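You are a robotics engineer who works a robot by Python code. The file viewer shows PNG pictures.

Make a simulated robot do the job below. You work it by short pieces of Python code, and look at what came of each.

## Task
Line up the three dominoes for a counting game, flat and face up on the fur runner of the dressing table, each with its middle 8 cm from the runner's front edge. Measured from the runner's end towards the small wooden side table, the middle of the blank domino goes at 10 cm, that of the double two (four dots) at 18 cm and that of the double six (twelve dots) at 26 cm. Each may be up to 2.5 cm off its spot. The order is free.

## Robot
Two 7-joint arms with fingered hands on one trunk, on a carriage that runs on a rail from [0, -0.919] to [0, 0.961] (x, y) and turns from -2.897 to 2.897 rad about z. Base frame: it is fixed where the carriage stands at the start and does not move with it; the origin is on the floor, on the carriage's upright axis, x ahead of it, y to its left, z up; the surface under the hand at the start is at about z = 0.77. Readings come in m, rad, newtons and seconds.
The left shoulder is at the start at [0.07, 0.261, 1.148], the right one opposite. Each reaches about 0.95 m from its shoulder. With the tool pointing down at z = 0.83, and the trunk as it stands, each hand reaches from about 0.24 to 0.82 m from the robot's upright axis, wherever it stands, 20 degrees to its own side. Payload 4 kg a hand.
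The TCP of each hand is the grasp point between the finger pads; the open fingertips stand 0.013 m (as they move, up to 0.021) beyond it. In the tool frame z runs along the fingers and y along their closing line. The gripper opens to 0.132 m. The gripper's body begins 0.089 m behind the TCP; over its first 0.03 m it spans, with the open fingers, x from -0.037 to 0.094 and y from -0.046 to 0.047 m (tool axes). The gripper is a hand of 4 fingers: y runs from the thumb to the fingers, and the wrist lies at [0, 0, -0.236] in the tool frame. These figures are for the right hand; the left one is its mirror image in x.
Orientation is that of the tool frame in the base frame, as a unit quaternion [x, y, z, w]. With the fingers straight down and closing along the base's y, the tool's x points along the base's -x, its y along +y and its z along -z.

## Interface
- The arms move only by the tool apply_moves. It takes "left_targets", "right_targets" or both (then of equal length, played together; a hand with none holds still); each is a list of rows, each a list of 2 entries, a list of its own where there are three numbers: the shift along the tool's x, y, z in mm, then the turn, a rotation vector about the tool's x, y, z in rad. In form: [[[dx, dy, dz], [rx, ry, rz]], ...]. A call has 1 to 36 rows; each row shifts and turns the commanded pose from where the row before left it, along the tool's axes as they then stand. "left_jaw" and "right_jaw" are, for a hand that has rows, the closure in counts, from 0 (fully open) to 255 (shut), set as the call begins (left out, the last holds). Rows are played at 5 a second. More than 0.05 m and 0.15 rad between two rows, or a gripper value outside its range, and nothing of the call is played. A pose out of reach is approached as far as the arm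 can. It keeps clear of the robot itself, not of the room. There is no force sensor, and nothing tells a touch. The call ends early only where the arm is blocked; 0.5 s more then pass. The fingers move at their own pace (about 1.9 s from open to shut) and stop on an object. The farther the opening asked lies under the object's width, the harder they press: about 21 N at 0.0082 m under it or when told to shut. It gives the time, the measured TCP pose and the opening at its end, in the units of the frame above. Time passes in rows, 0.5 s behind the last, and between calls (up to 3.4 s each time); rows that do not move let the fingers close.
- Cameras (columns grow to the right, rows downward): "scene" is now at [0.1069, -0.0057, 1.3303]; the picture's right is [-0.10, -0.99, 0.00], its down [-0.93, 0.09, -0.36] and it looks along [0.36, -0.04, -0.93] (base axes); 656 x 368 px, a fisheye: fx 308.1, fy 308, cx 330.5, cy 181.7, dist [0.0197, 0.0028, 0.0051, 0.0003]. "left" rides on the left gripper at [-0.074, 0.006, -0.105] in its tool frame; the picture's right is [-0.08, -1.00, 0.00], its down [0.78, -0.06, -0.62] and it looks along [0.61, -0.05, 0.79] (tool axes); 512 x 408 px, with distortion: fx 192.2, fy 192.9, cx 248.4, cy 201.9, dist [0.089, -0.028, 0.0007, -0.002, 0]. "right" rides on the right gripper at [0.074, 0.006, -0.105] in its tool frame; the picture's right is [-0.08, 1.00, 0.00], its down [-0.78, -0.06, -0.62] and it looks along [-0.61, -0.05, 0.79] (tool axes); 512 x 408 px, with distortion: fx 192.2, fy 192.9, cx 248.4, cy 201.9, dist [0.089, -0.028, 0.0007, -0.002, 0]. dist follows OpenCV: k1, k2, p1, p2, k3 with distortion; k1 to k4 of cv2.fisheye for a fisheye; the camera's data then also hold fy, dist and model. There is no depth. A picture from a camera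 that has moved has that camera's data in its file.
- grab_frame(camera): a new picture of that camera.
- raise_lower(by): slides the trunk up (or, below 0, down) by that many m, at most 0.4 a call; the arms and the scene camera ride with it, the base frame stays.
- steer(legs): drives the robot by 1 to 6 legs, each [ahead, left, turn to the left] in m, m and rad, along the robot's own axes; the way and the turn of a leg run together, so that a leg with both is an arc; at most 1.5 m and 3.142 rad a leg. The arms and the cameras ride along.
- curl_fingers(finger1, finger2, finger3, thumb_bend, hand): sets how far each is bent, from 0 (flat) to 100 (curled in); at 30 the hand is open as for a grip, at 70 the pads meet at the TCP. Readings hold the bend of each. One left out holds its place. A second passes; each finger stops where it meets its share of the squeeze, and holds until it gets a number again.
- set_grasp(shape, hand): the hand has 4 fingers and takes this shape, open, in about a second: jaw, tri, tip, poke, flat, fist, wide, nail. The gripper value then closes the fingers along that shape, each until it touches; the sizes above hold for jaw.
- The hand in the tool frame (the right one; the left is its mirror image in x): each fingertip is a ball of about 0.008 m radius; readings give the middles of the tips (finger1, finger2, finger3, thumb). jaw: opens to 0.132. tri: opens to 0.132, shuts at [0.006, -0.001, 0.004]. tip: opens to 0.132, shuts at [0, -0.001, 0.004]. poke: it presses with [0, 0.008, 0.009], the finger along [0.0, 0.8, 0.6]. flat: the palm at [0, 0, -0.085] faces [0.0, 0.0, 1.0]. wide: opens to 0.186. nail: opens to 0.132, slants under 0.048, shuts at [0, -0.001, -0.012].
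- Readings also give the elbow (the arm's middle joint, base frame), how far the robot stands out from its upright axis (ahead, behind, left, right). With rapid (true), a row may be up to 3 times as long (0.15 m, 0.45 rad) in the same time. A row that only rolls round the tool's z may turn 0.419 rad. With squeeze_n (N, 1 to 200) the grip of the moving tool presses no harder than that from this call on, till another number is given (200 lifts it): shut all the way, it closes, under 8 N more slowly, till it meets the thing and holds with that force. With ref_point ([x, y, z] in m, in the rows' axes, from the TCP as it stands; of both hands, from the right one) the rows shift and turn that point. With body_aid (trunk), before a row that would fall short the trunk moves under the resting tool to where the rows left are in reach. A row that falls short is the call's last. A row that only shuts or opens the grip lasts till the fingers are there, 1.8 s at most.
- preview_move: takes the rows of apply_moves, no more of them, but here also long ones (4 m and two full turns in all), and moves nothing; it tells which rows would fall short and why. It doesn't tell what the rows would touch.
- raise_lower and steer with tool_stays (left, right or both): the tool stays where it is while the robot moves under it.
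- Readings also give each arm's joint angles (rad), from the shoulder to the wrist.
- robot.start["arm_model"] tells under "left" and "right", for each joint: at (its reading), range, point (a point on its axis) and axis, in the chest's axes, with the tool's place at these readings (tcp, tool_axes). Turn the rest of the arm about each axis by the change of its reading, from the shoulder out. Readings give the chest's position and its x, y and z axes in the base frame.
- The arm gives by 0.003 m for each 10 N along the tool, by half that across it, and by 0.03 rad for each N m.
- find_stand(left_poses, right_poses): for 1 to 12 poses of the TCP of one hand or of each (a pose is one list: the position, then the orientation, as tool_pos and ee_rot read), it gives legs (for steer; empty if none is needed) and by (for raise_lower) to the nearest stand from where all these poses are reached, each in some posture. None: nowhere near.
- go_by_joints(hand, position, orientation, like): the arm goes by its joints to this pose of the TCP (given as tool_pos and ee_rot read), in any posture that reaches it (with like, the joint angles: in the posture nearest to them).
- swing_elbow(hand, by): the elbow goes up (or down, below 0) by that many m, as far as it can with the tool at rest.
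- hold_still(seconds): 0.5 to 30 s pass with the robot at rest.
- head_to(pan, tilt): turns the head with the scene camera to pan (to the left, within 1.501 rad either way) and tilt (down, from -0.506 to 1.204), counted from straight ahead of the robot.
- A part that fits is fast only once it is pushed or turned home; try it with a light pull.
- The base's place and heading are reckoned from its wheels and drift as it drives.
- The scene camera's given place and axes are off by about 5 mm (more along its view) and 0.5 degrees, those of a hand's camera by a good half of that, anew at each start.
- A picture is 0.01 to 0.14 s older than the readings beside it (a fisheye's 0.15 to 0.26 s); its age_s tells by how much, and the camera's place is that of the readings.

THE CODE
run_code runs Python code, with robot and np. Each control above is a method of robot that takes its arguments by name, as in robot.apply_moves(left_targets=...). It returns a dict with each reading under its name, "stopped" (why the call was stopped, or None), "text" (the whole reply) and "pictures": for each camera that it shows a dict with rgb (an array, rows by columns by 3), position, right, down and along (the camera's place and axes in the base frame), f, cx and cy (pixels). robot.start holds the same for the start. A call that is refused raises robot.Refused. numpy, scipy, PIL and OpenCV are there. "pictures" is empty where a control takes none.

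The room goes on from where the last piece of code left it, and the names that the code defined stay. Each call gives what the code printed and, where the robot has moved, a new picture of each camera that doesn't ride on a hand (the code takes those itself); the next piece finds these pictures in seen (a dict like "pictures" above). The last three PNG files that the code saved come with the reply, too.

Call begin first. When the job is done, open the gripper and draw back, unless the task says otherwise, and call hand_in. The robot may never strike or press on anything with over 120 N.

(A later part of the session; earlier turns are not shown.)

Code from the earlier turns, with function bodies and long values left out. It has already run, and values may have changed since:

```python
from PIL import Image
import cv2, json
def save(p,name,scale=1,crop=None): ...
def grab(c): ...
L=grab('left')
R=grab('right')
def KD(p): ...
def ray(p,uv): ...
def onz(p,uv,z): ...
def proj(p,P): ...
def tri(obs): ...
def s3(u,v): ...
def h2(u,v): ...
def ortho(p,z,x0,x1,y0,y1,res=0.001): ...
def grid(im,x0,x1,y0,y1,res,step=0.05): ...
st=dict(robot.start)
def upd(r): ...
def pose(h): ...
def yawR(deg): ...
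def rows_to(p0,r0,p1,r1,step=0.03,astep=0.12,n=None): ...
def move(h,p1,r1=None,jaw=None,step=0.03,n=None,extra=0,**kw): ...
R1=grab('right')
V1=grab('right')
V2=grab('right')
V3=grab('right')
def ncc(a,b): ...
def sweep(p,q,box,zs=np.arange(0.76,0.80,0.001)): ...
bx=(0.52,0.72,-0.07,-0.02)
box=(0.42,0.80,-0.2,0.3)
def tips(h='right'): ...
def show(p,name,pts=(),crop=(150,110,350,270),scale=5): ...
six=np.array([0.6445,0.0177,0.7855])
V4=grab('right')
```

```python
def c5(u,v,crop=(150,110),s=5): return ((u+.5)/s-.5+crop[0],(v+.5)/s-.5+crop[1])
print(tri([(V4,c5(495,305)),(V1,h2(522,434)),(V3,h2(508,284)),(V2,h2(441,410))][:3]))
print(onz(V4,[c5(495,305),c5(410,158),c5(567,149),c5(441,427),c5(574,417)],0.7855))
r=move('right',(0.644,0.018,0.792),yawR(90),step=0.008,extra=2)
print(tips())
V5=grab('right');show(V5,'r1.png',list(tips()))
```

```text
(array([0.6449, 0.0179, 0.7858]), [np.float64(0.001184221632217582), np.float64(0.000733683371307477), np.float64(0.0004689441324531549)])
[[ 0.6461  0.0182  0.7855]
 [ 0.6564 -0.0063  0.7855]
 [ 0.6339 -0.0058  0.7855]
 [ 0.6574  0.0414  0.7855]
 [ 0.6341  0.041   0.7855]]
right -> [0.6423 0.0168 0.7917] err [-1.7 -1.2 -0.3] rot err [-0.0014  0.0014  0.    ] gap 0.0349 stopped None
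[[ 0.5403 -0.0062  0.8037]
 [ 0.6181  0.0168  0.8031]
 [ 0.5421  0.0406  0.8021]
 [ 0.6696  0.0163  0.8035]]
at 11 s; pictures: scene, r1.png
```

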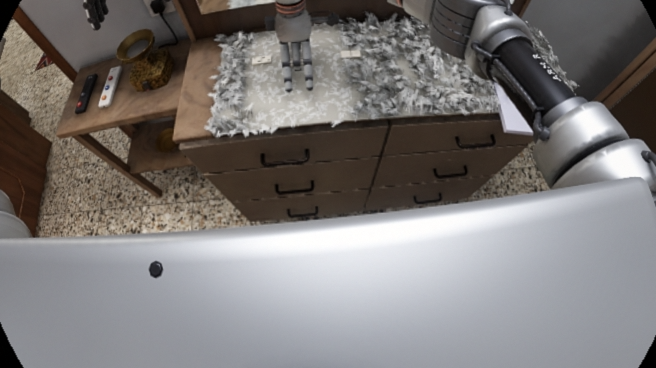

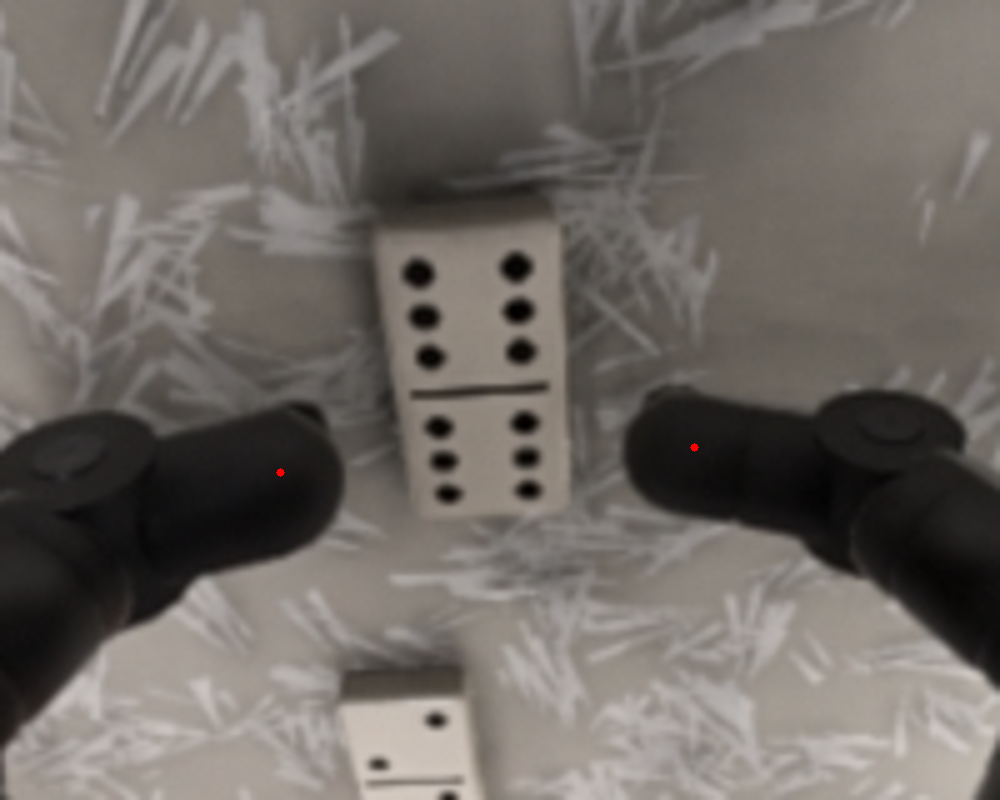

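```python
def rel(h,d,n=1,extra=0,jaw=None,**kw):
    p0,r0=pose(h)
    dd=r0.inv().apply(np.array(d,float))*1000/n
    a={h+'_targets':[[[float(x) for x in dd],[0,0,0]]]*n+[[[0,0,0],[0,0,0]]]*extra}
    if jaw is not None: a[h+'_jaw']=int(jaw)
    r=upd(robot.apply_moves(**a,**kw))
    p,q=pose(h)
    print('pos',p,'moved',(p-p0)*1000,'rot',(q*yawR(90).inv()).as_rotvec(),'gap',st[h+'_finger_gap'],'bend',st[h+'_bend'],'stopped',r['stopped'])
    print('   tips',np.array(st[h+'_fingertips']).ravel())
    return r
print(onz(V5,[c5(480,391)],0.7855))
rel('right',(0.001,0.001,-0.011),n=2,extra=1)
V6=grab('right');show(V6,'r1.png',list(tips()))
print(onz(V6,[c5(480,391)],0.7855))
rel('right',(0,0,-0.004),n=1,extra=1)
V7=grab('right');show(V7,'r2.png',list(tips()))
```

```text
[[0.6449 0.0182 0.7855]]
pos [0.6432 0.0179 0.7818] moved [ 0.9  1.1 -9.9] rot [-0.0014  0.0014  0.    ] gap 0.0349 bend [2.0, 64.0, 2.0, 50.0] stopped None
   tips [ 0.023   0.102  -0.0118  0.      0.0242 -0.0114 -0.0238  0.1002 -0.0103
  0.0005 -0.0273 -0.0118]
[[0.6446 0.0126 0.7855]]
pos [0.6433 0.0186 0.7775] moved [ 0.1  0.7 -4.3] rot [-0.0014  0.0014  0.    ] gap 0.0349 bend [2.0, 64.0, 2.0, 50.0] stopped None
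   tips [ 0.023   0.102  -0.0118  0.      0.0242 -0.0114 -0.0238  0.1002 -0.0103
  0.0005 -0.0273 -0.0118]
at 13 s; pictures: scene, r1.png, r2.png
```

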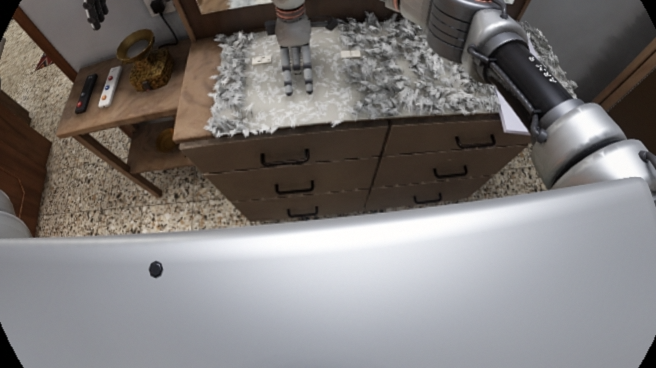

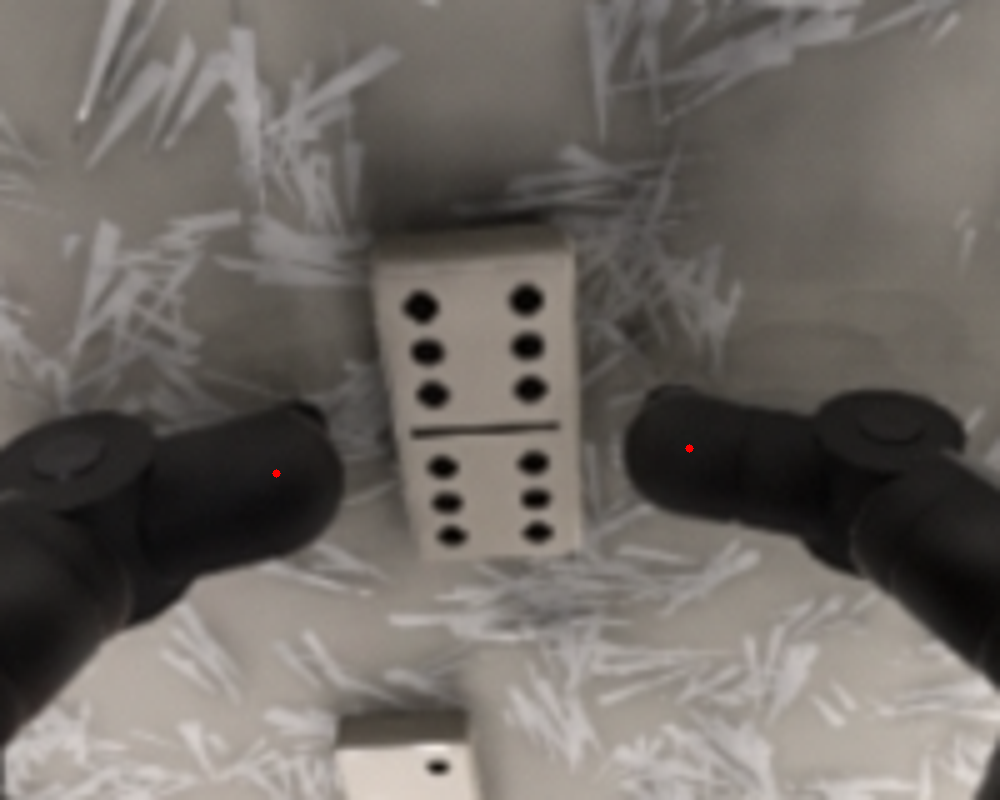

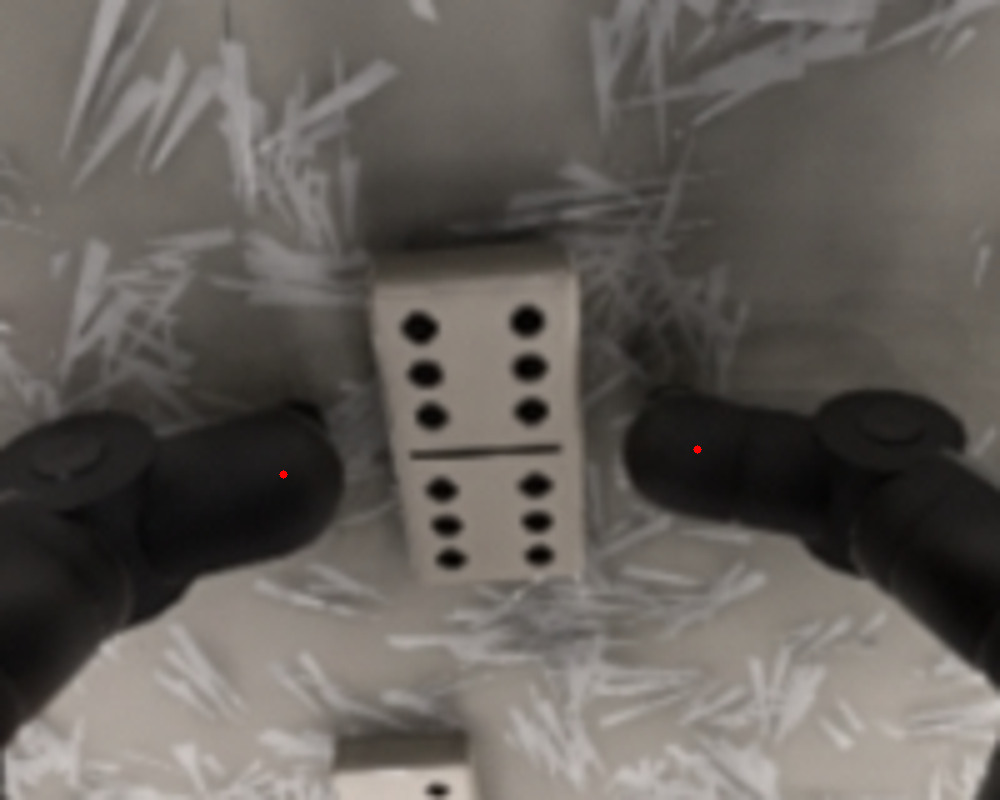

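```python
rel('right',(0,0,-0.002),n=1,extra=1)
V8=grab('right');show(V8,'r1.png',list(tips()))
rel('right',(0,0,-0.002),n=1,extra=1)
V9=grab('right');show(V9,'r2.png',list(tips()))
```

```text
pos [0.6441 0.0185 0.7763] moved [ 0.8 -0.1 -1.2] rot [-0.0014  0.0014  0.    ] gap 0.0349 bend [2.0, 64.0, 2.0, 50.0] stopped None
   tips [ 0.023   0.102  -0.0118  0.      0.0242 -0.0114 -0.0238  0.1002 -0.0103
  0.0005 -0.0273 -0.0118]
pos [0.6448 0.0174 0.7754] moved [ 0.7 -1.1 -0.9] rot [0.0014 0.0014 0.    ] gap 0.0351 bend [2.0, 64.0, 2.0, 47.0] stopped None
   tips [ 0.023   0.102  -0.0118  0.      0.0242 -0.0114 -0.0238  0.1002 -0.0103
  0.0005 -0.0271 -0.0127]
at 14 s; pictures: scene, r1.png, r2.png
```

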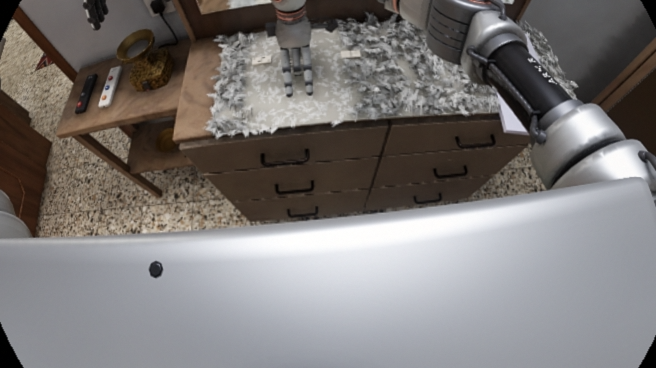

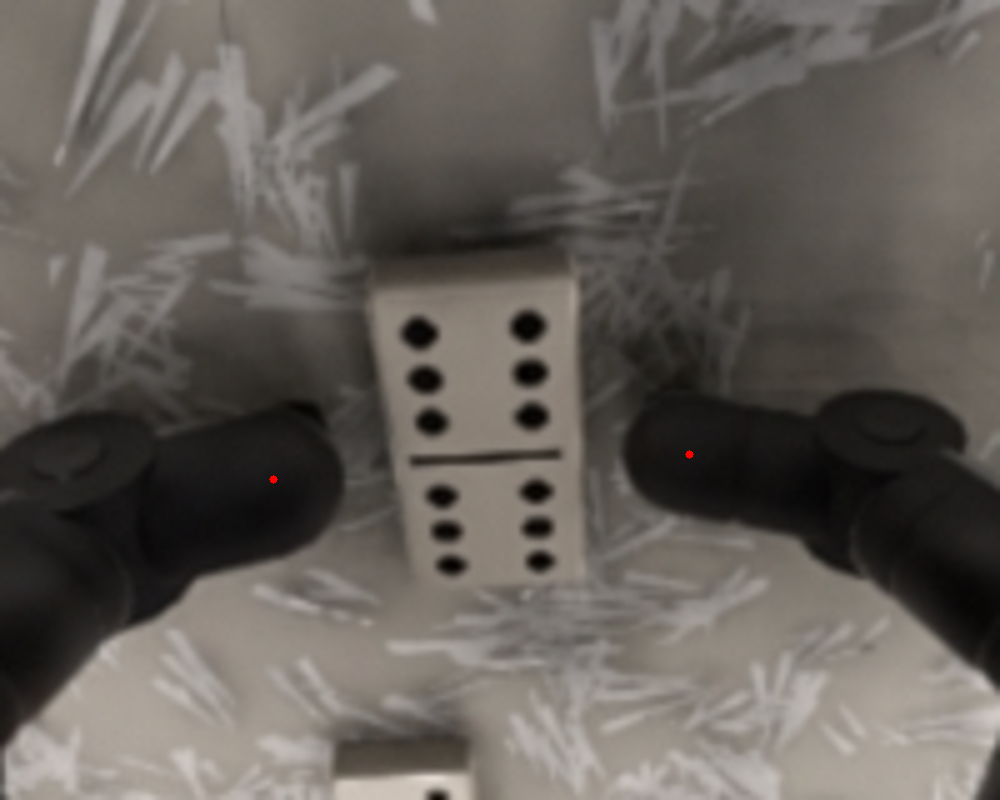

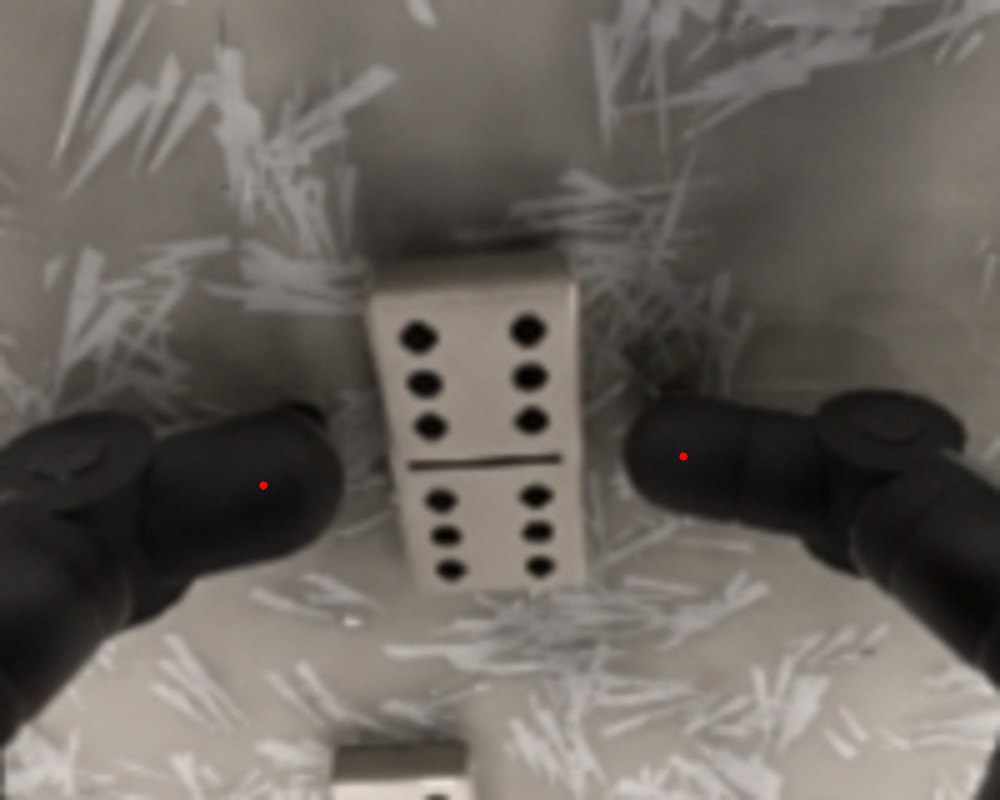

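```python
rel('right',(0,0,0.001),n=1,extra=0)
rel('right',(0,0,0),n=1,extra=4,jaw=255,squeeze_n=5)
V10=grab('right');show(V10,'r1.png',list(tips()))
```

```text
pos [0.6445 0.0175 0.7755] moved [-0.3  0.1  0.1] rot [-0.0014  0.0014  0.    ] gap 0.0351 bend [2.0, 64.0, 2.0, 46.0] stopped None
   tips [ 0.023   0.102  -0.0118  0.      0.0242 -0.0114 -0.023   0.1006 -0.0109
  0.0005 -0.0271 -0.0127]
pos [0.6415 0.0179 0.7755] moved [-3.   0.4  0. ] rot [-0.0014  0.0071  0.    ] gap 0.0209 bend [7.0, 71.0, 6.0, 52.0] stopped None
   tips [ 0.0233  0.0968 -0.0084  0.0003  0.0169 -0.0112 -0.0229  0.0972 -0.0073
 -0.0006 -0.0207 -0.0127]
at 16 s; pictures: scene, r1.png
```

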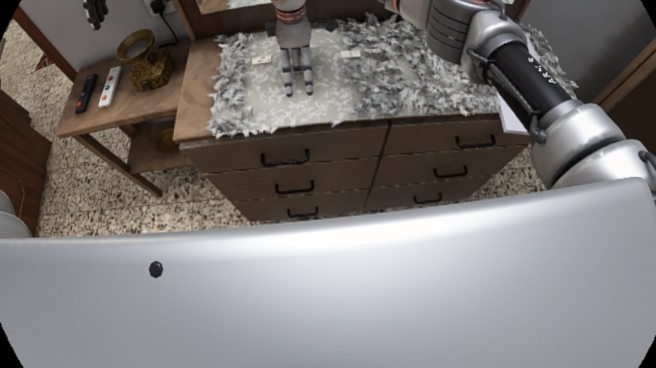

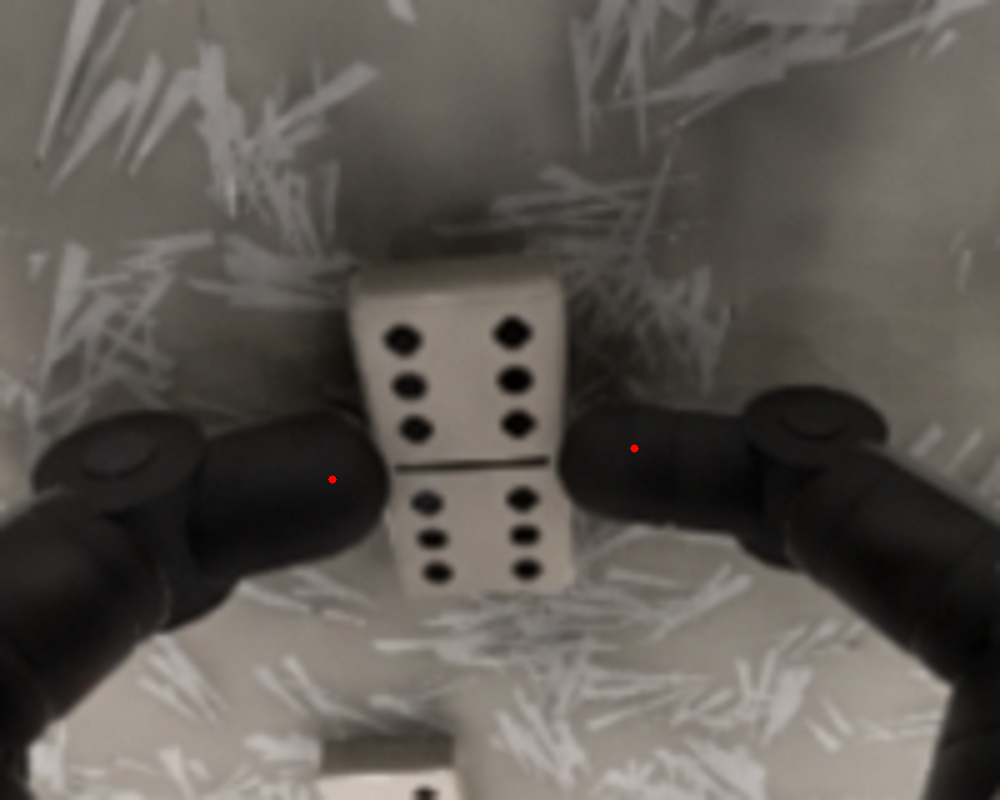

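```python
rel('right',(0,0,0.016),n=3,extra=1)
V11=grab('right');show(V11,'r1.png',list(tips()))
```

```text
pos [0.6432 0.0195 0.7905] moved [ 1.7  1.6 15. ] rot [ 0.0014 -0.0014  0.    ] gap 0.0202 bend [12.0, 71.0, 11.0, 52.0] stopped None
   tips [ 0.0233  0.0915 -0.0032  0.0007  0.0166 -0.0107 -0.0233  0.0927 -0.0033
 -0.0006 -0.0207 -0.0127]
at 17 s; pictures: scene, r1.png
```

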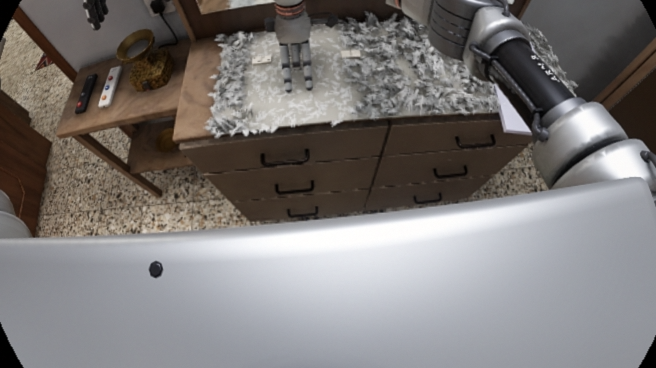

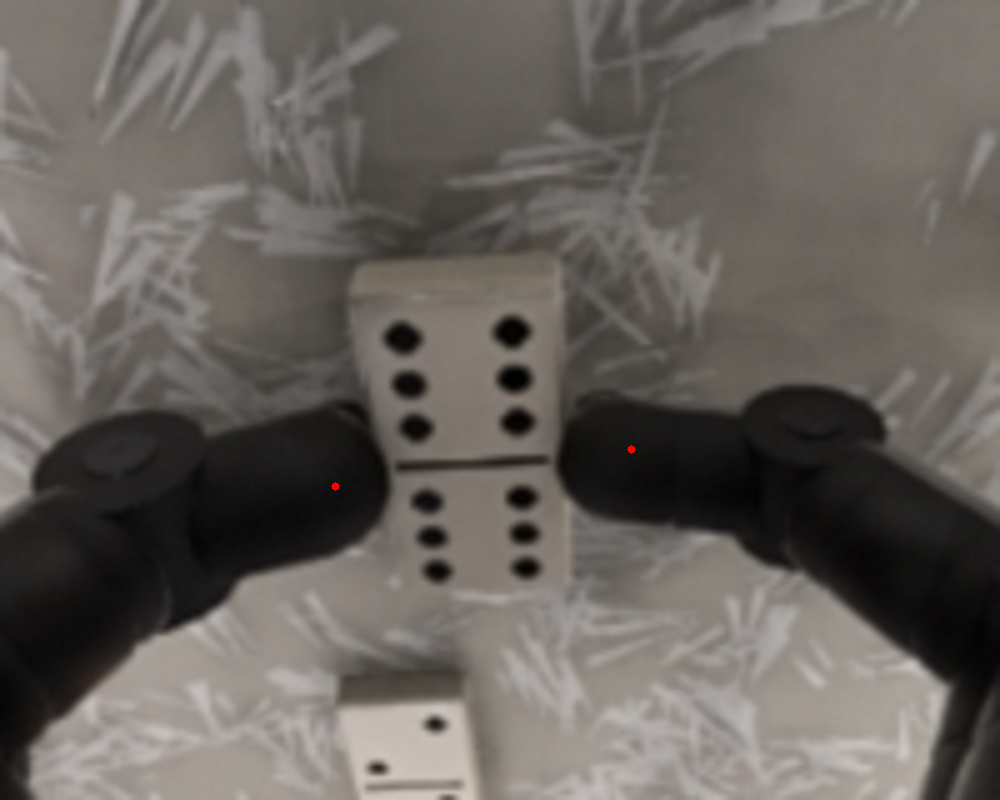

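```python
rel('right',(0,0,0.02),n=3,extra=0)
r=move('left',(0.53,0.26,0.95),yawR(0),extra=2)
L2=grab('left');save(L2,'l.png',2)
box=(0.42,0.70,-0.1,0.35)
save(grid(ortho(L2,0.777,*box,res=0.0004),*box,0.0004,step=0.02),'o1.png')
V12=grab('right');show(V12,'r1.png',list(tips()))
```

```text
pos [0.6431 0.019  0.8099] moved [-0.1 -0.5 19.4] rot [0. 0. 0.] gap 0.0202 bend [12.0, 71.0, 11.0, 52.0] stopped None
   tips [ 0.0233  0.0915 -0.0032  0.0007  0.0166 -0.0107 -0.0233  0.0927 -0.0033
 -0.0006 -0.0207 -0.0127]
left -> [0.5288 0.2617 0.9506] err [-1.2  1.7  0.6] rot err [0. 0. 0.] gap 0.1321 stopped None
at 20 s; pictures: scene, l.png, o1.png, r1.png
```

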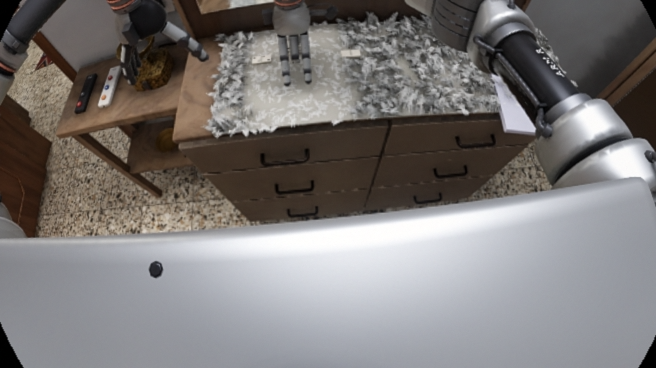

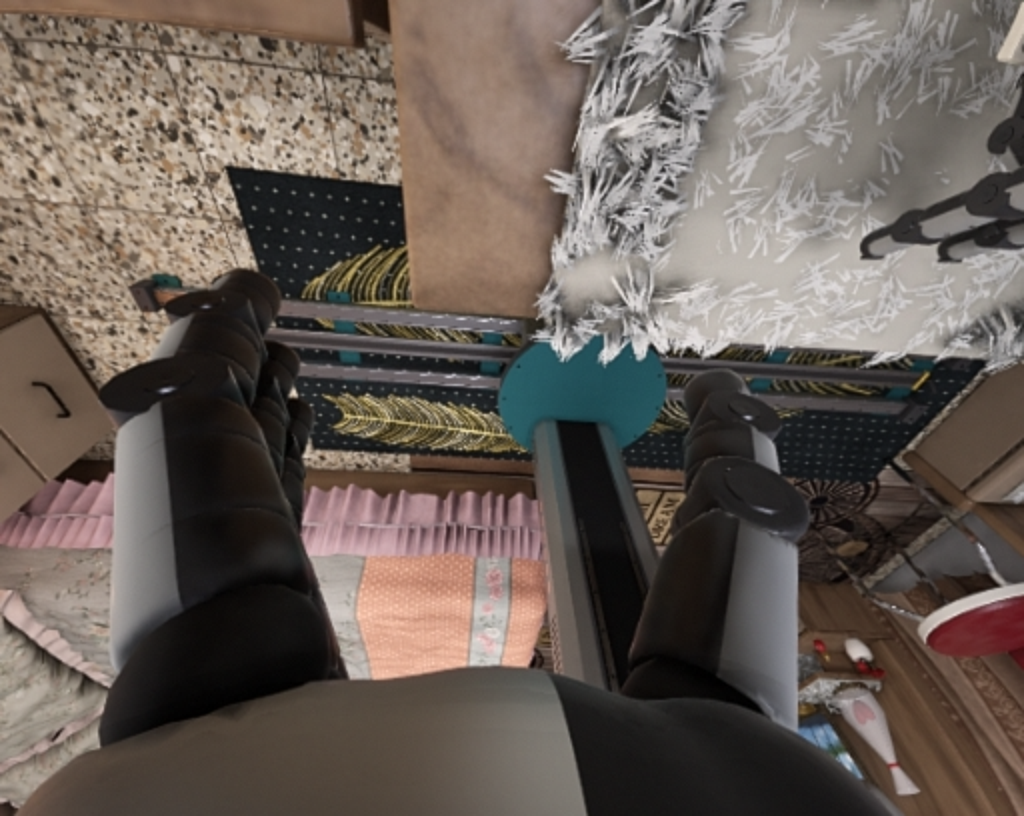

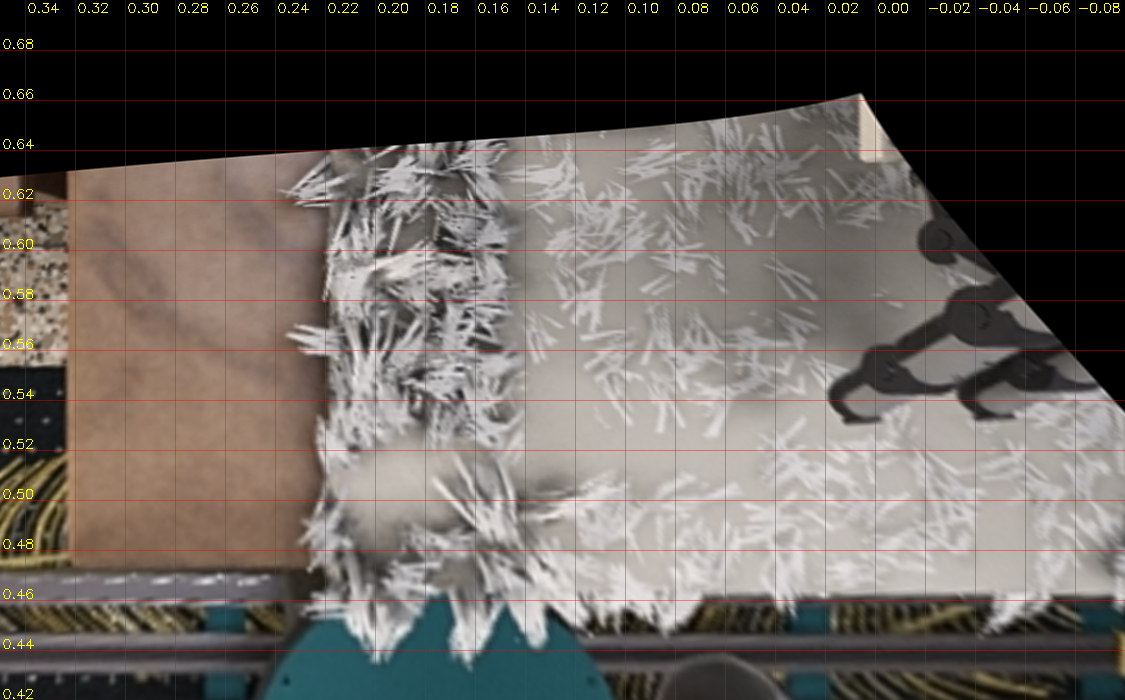

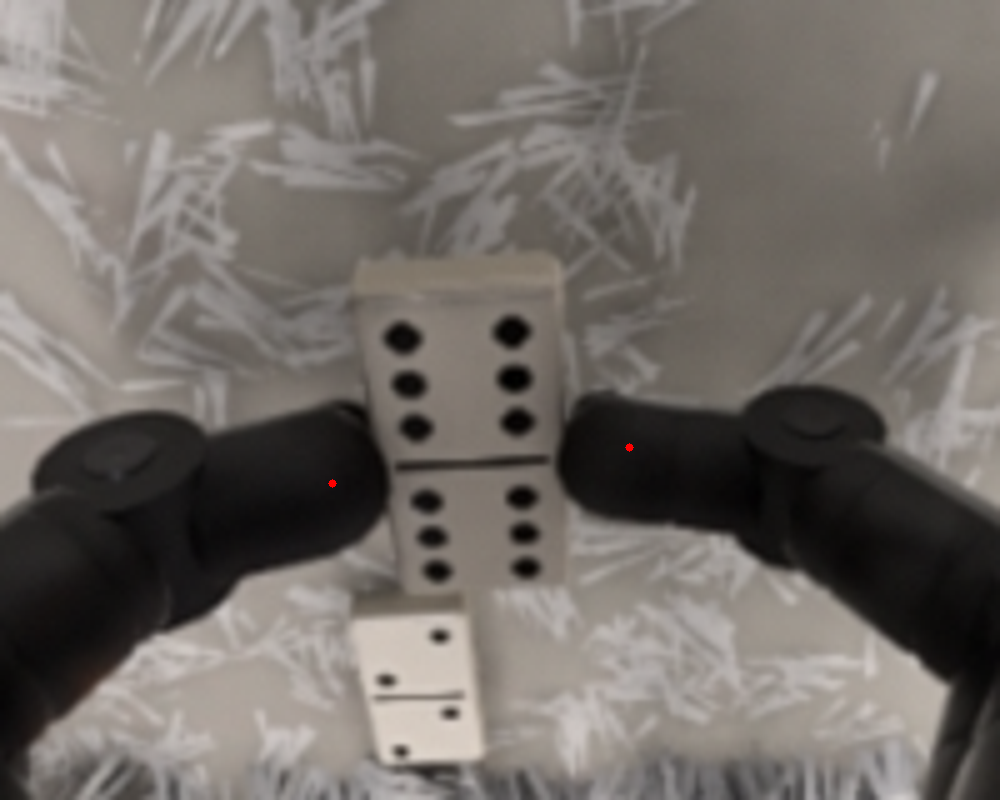

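```python
r=move('right',(0.541,-0.040,0.81),yawR(90),step=0.012,extra=1)
r=move('right',(0.541,-0.040,0.785),yawR(90),step=0.006,extra=2)
print(tips(), st['right_elbow'])
V13=grab('right');show(V13,'r1.png',list(tips()));save(V13,'r2.png',2)
L3=grab('left');save(L3,'l.png',5,(340,60,512,220))
```

```text
right -> [ 0.5418 -0.0398  0.8116] err [0.8 0.2 1.6] rot err [ 0.0014 -0.0042  0.    ] gap 0.0202 stopped None
right -> [ 0.5414 -0.0397  0.7851] err [0.4 0.3 0.1] rot err [0. 0. 0.] gap 0.0202 stopped None
[[ 0.4499 -0.063   0.7883]
 [ 0.5248 -0.0404  0.7958]
 [ 0.4487 -0.0164  0.7884]
 [ 0.5621 -0.0391  0.7978]] [0.4251, -0.35, 1.0699]
at 23 s; pictures: scene, r1.png, r2.png, l.png
```

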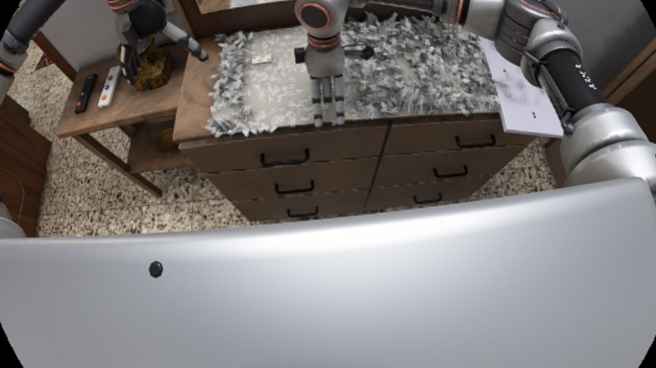

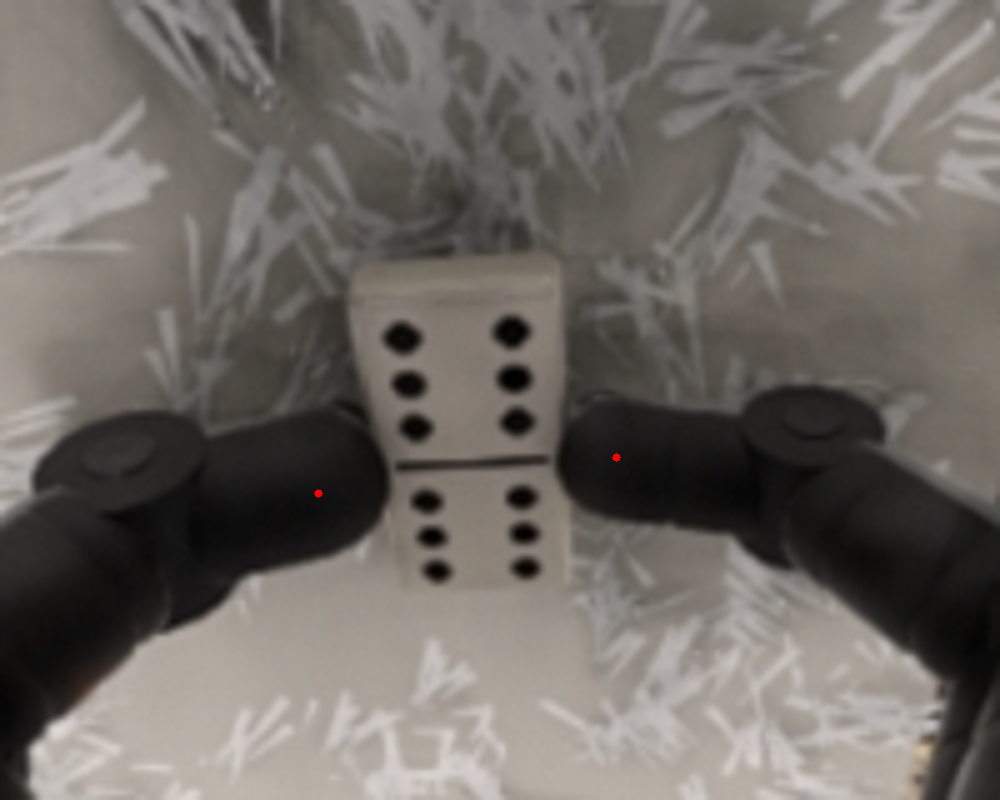

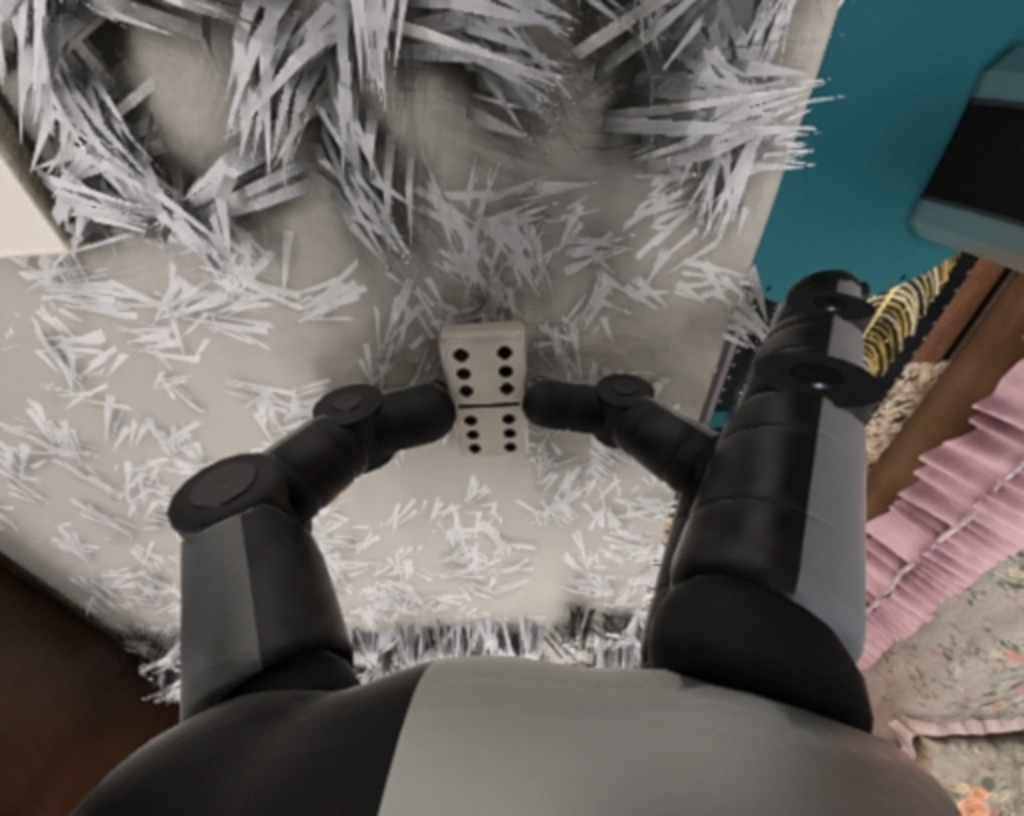

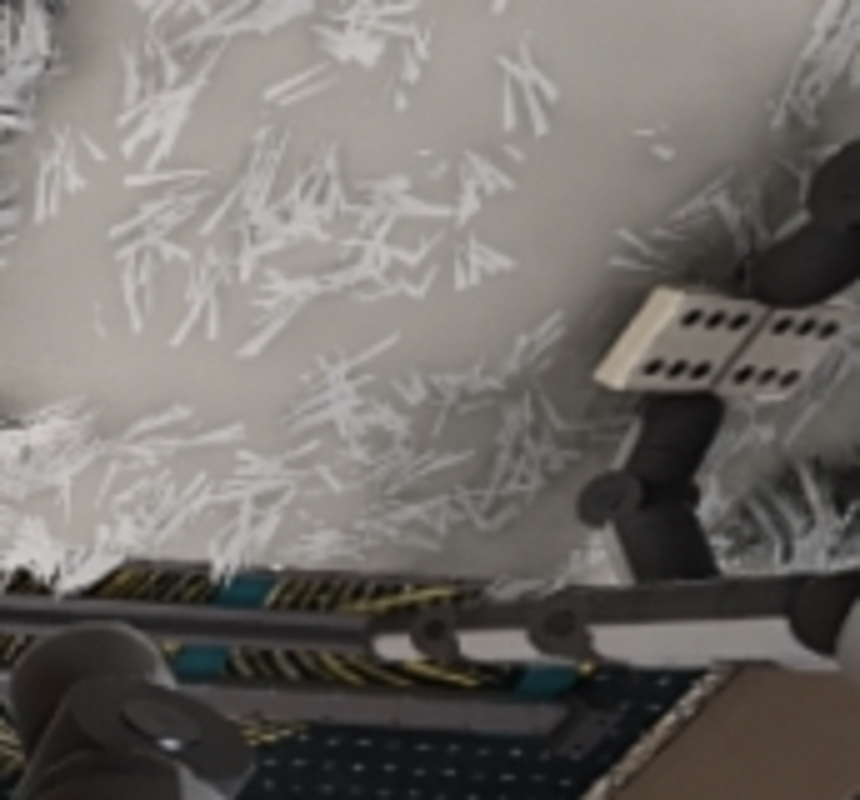

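```python
rel('right',(0,0,-0.009),n=3,extra=2)
V14=grab('right');show(V14,'r1.png',list(tips()))
L3=grab('left');save(L3,'l.png',5,(340,60,512,220))
```

```text
pos [ 0.5402 -0.0402  0.7753] moved [-1.2 -0.5 -9.8] rot [0. 0. 0.] gap 0.0202 bend [12.0, 71.0, 11.0, 52.0] stopped None
   tips [ 0.0233  0.0915 -0.0032  0.0007  0.0166 -0.0107 -0.0233  0.0927 -0.0033
 -0.0006 -0.0207 -0.0127]
at 25 s; pictures: scene, r1.png, l.png
```

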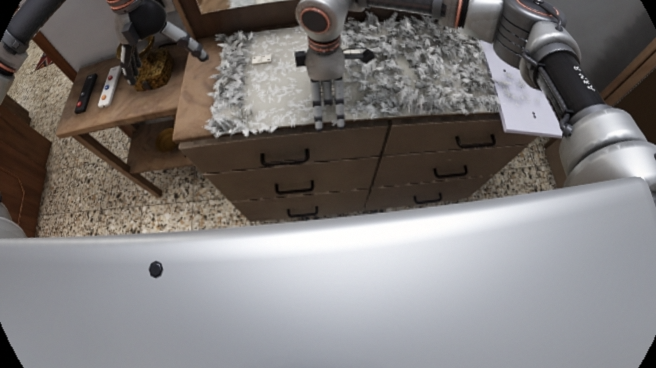

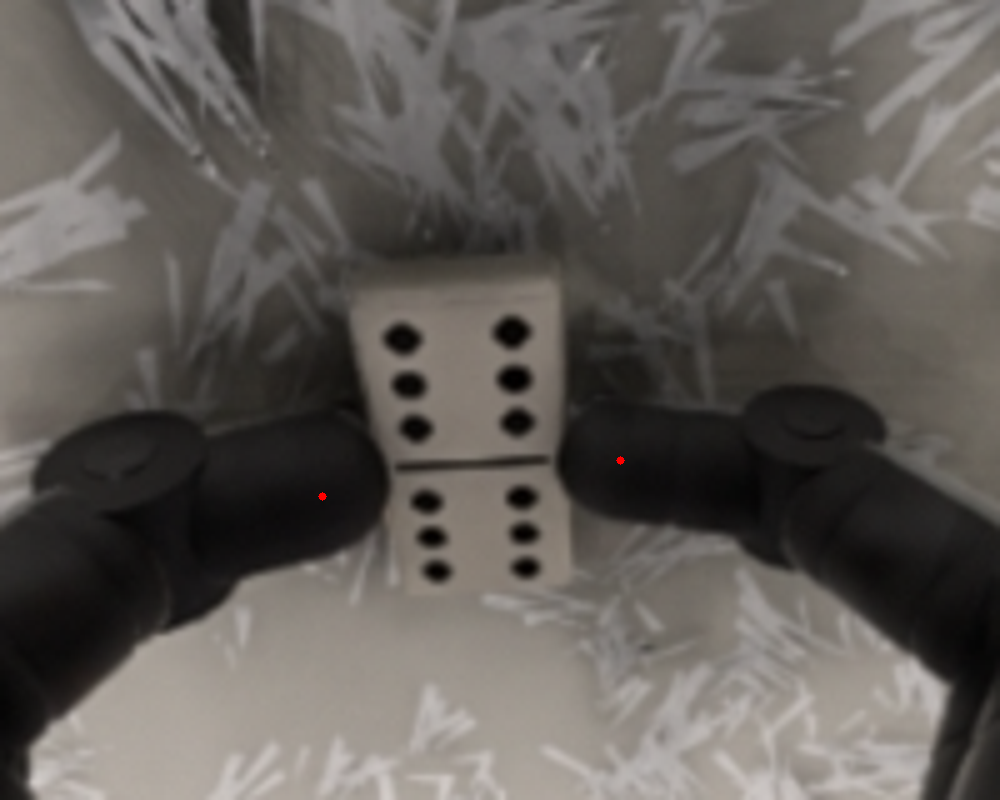

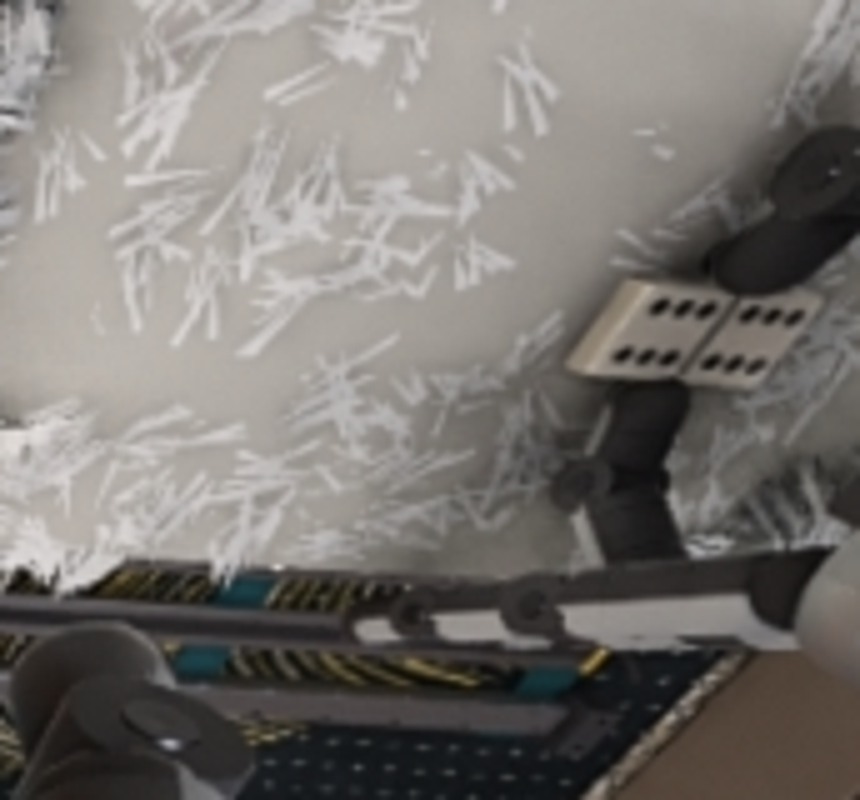

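```python
rel('right',(0,0,0),n=1,extra=4,jaw=188)
V15=grab('right');show(V15,'r1.png',list(tips()))
if st['right_finger_gap']>0.03:
    rel('right',(0,0,0.045),n=6,extra=1)
    V16=grab('right');show(V16,'r2.png',list(tips()))
```

```text
pos [ 0.5403 -0.0402  0.7755] moved [0.1 0.  0.2] rot [0. 0. 0.] gap 0.0345 bend [3.0, 65.0, 1.0, 46.0] stopped None
   tips [ 0.023   0.1002 -0.01    0.      0.0251 -0.0108 -0.0232  0.1027 -0.0126
  0.0006 -0.0272 -0.0127]
pos [ 0.5405 -0.0408  0.8207] moved [ 0.2 -0.6 45.2] rot [0. 0. 0.] gap 0.0346 bend [3.0, 64.0, 1.0, 46.0] stopped None
   tips [ 0.023   0.1002 -0.01    0.      0.0251 -0.0108 -0.0231  0.1031 -0.0133
  0.0006 -0.0272 -0.0127]
at 28 s; pictures: scene, r1.png, r2.png
```

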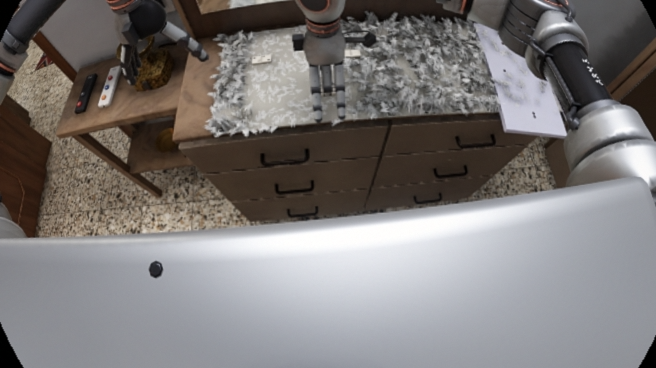

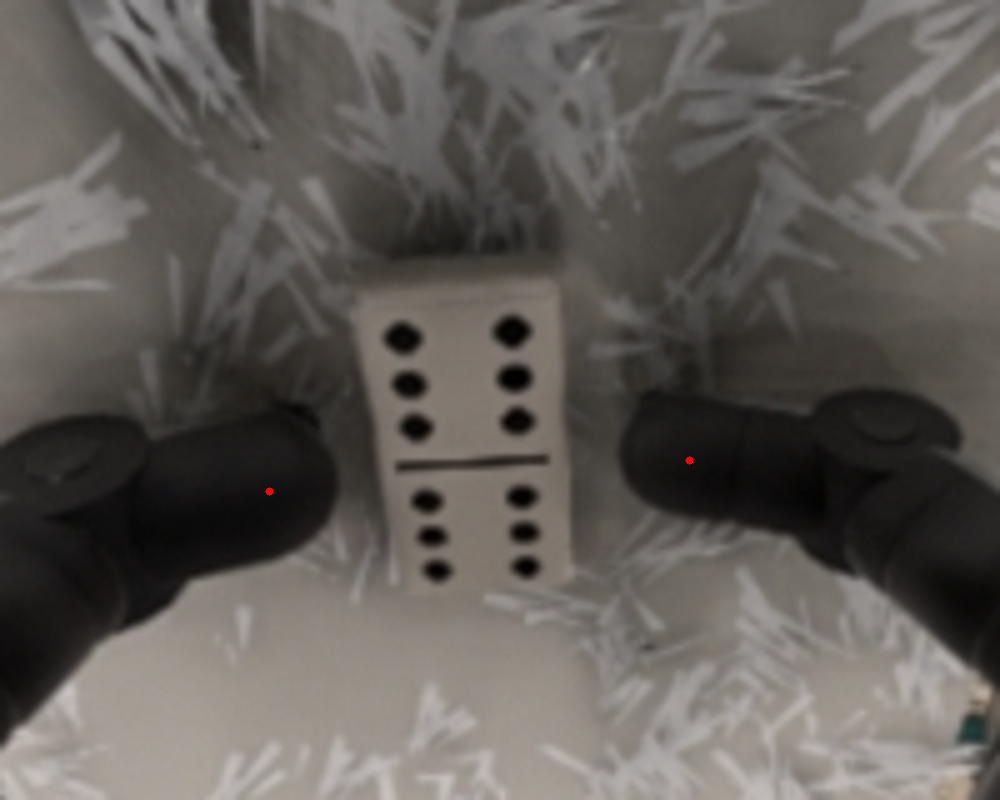

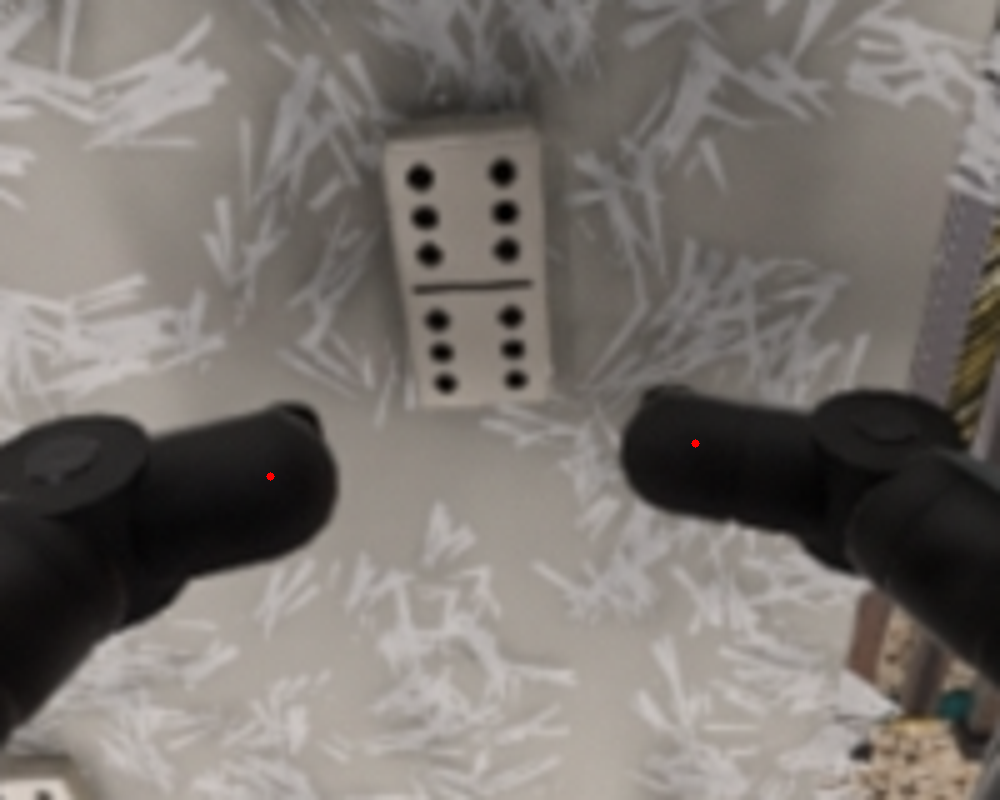

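```python
print('six now',onz(V16,[c5(472,287)],0.7855))
r=move('left',(0.56,0.36,1.06),yawR(0),extra=0)
two=np.array([0.6655,0.1095,0.7855])
r=move('right',(two[0]-0.002,two[1],0.822),yawR(90),step=0.02,extra=1)
r=move('right',(two[0]-0.002,two[1],0.795),yawR(90),step=0.008,extra=2)
print(tips())
V17=grab('right');show(V17,'r1.png',list(tips())+[two]);save(V17,'r2.png',2)
```

```text
six now [[ 0.5437 -0.04    0.7855]]
left -> [0.5609 0.3592 1.0606] err [ 0.9 -0.8  0.6] rot err [-0.002  0.     0.   ] gap 0.1321 stopped None
right -> [0.6621 0.1104 0.8214] err [-1.4  0.9 -0.6] rot err [0. 0. 0.] gap 0.0346 stopped None
right -> [0.6607 0.1092 0.802 ] err [-2.8 -0.3  7. ] rot err [ 0.0028 -0.0028  0.    ] gap 0.0347 stopped None
[[0.5605 0.0862 0.8117]
 [0.6356 0.1092 0.8127]
 [0.5576 0.1323 0.8151]
 [0.6874 0.1099 0.8148]]
at 35 s; pictures: scene, r1.png, r2.png
```

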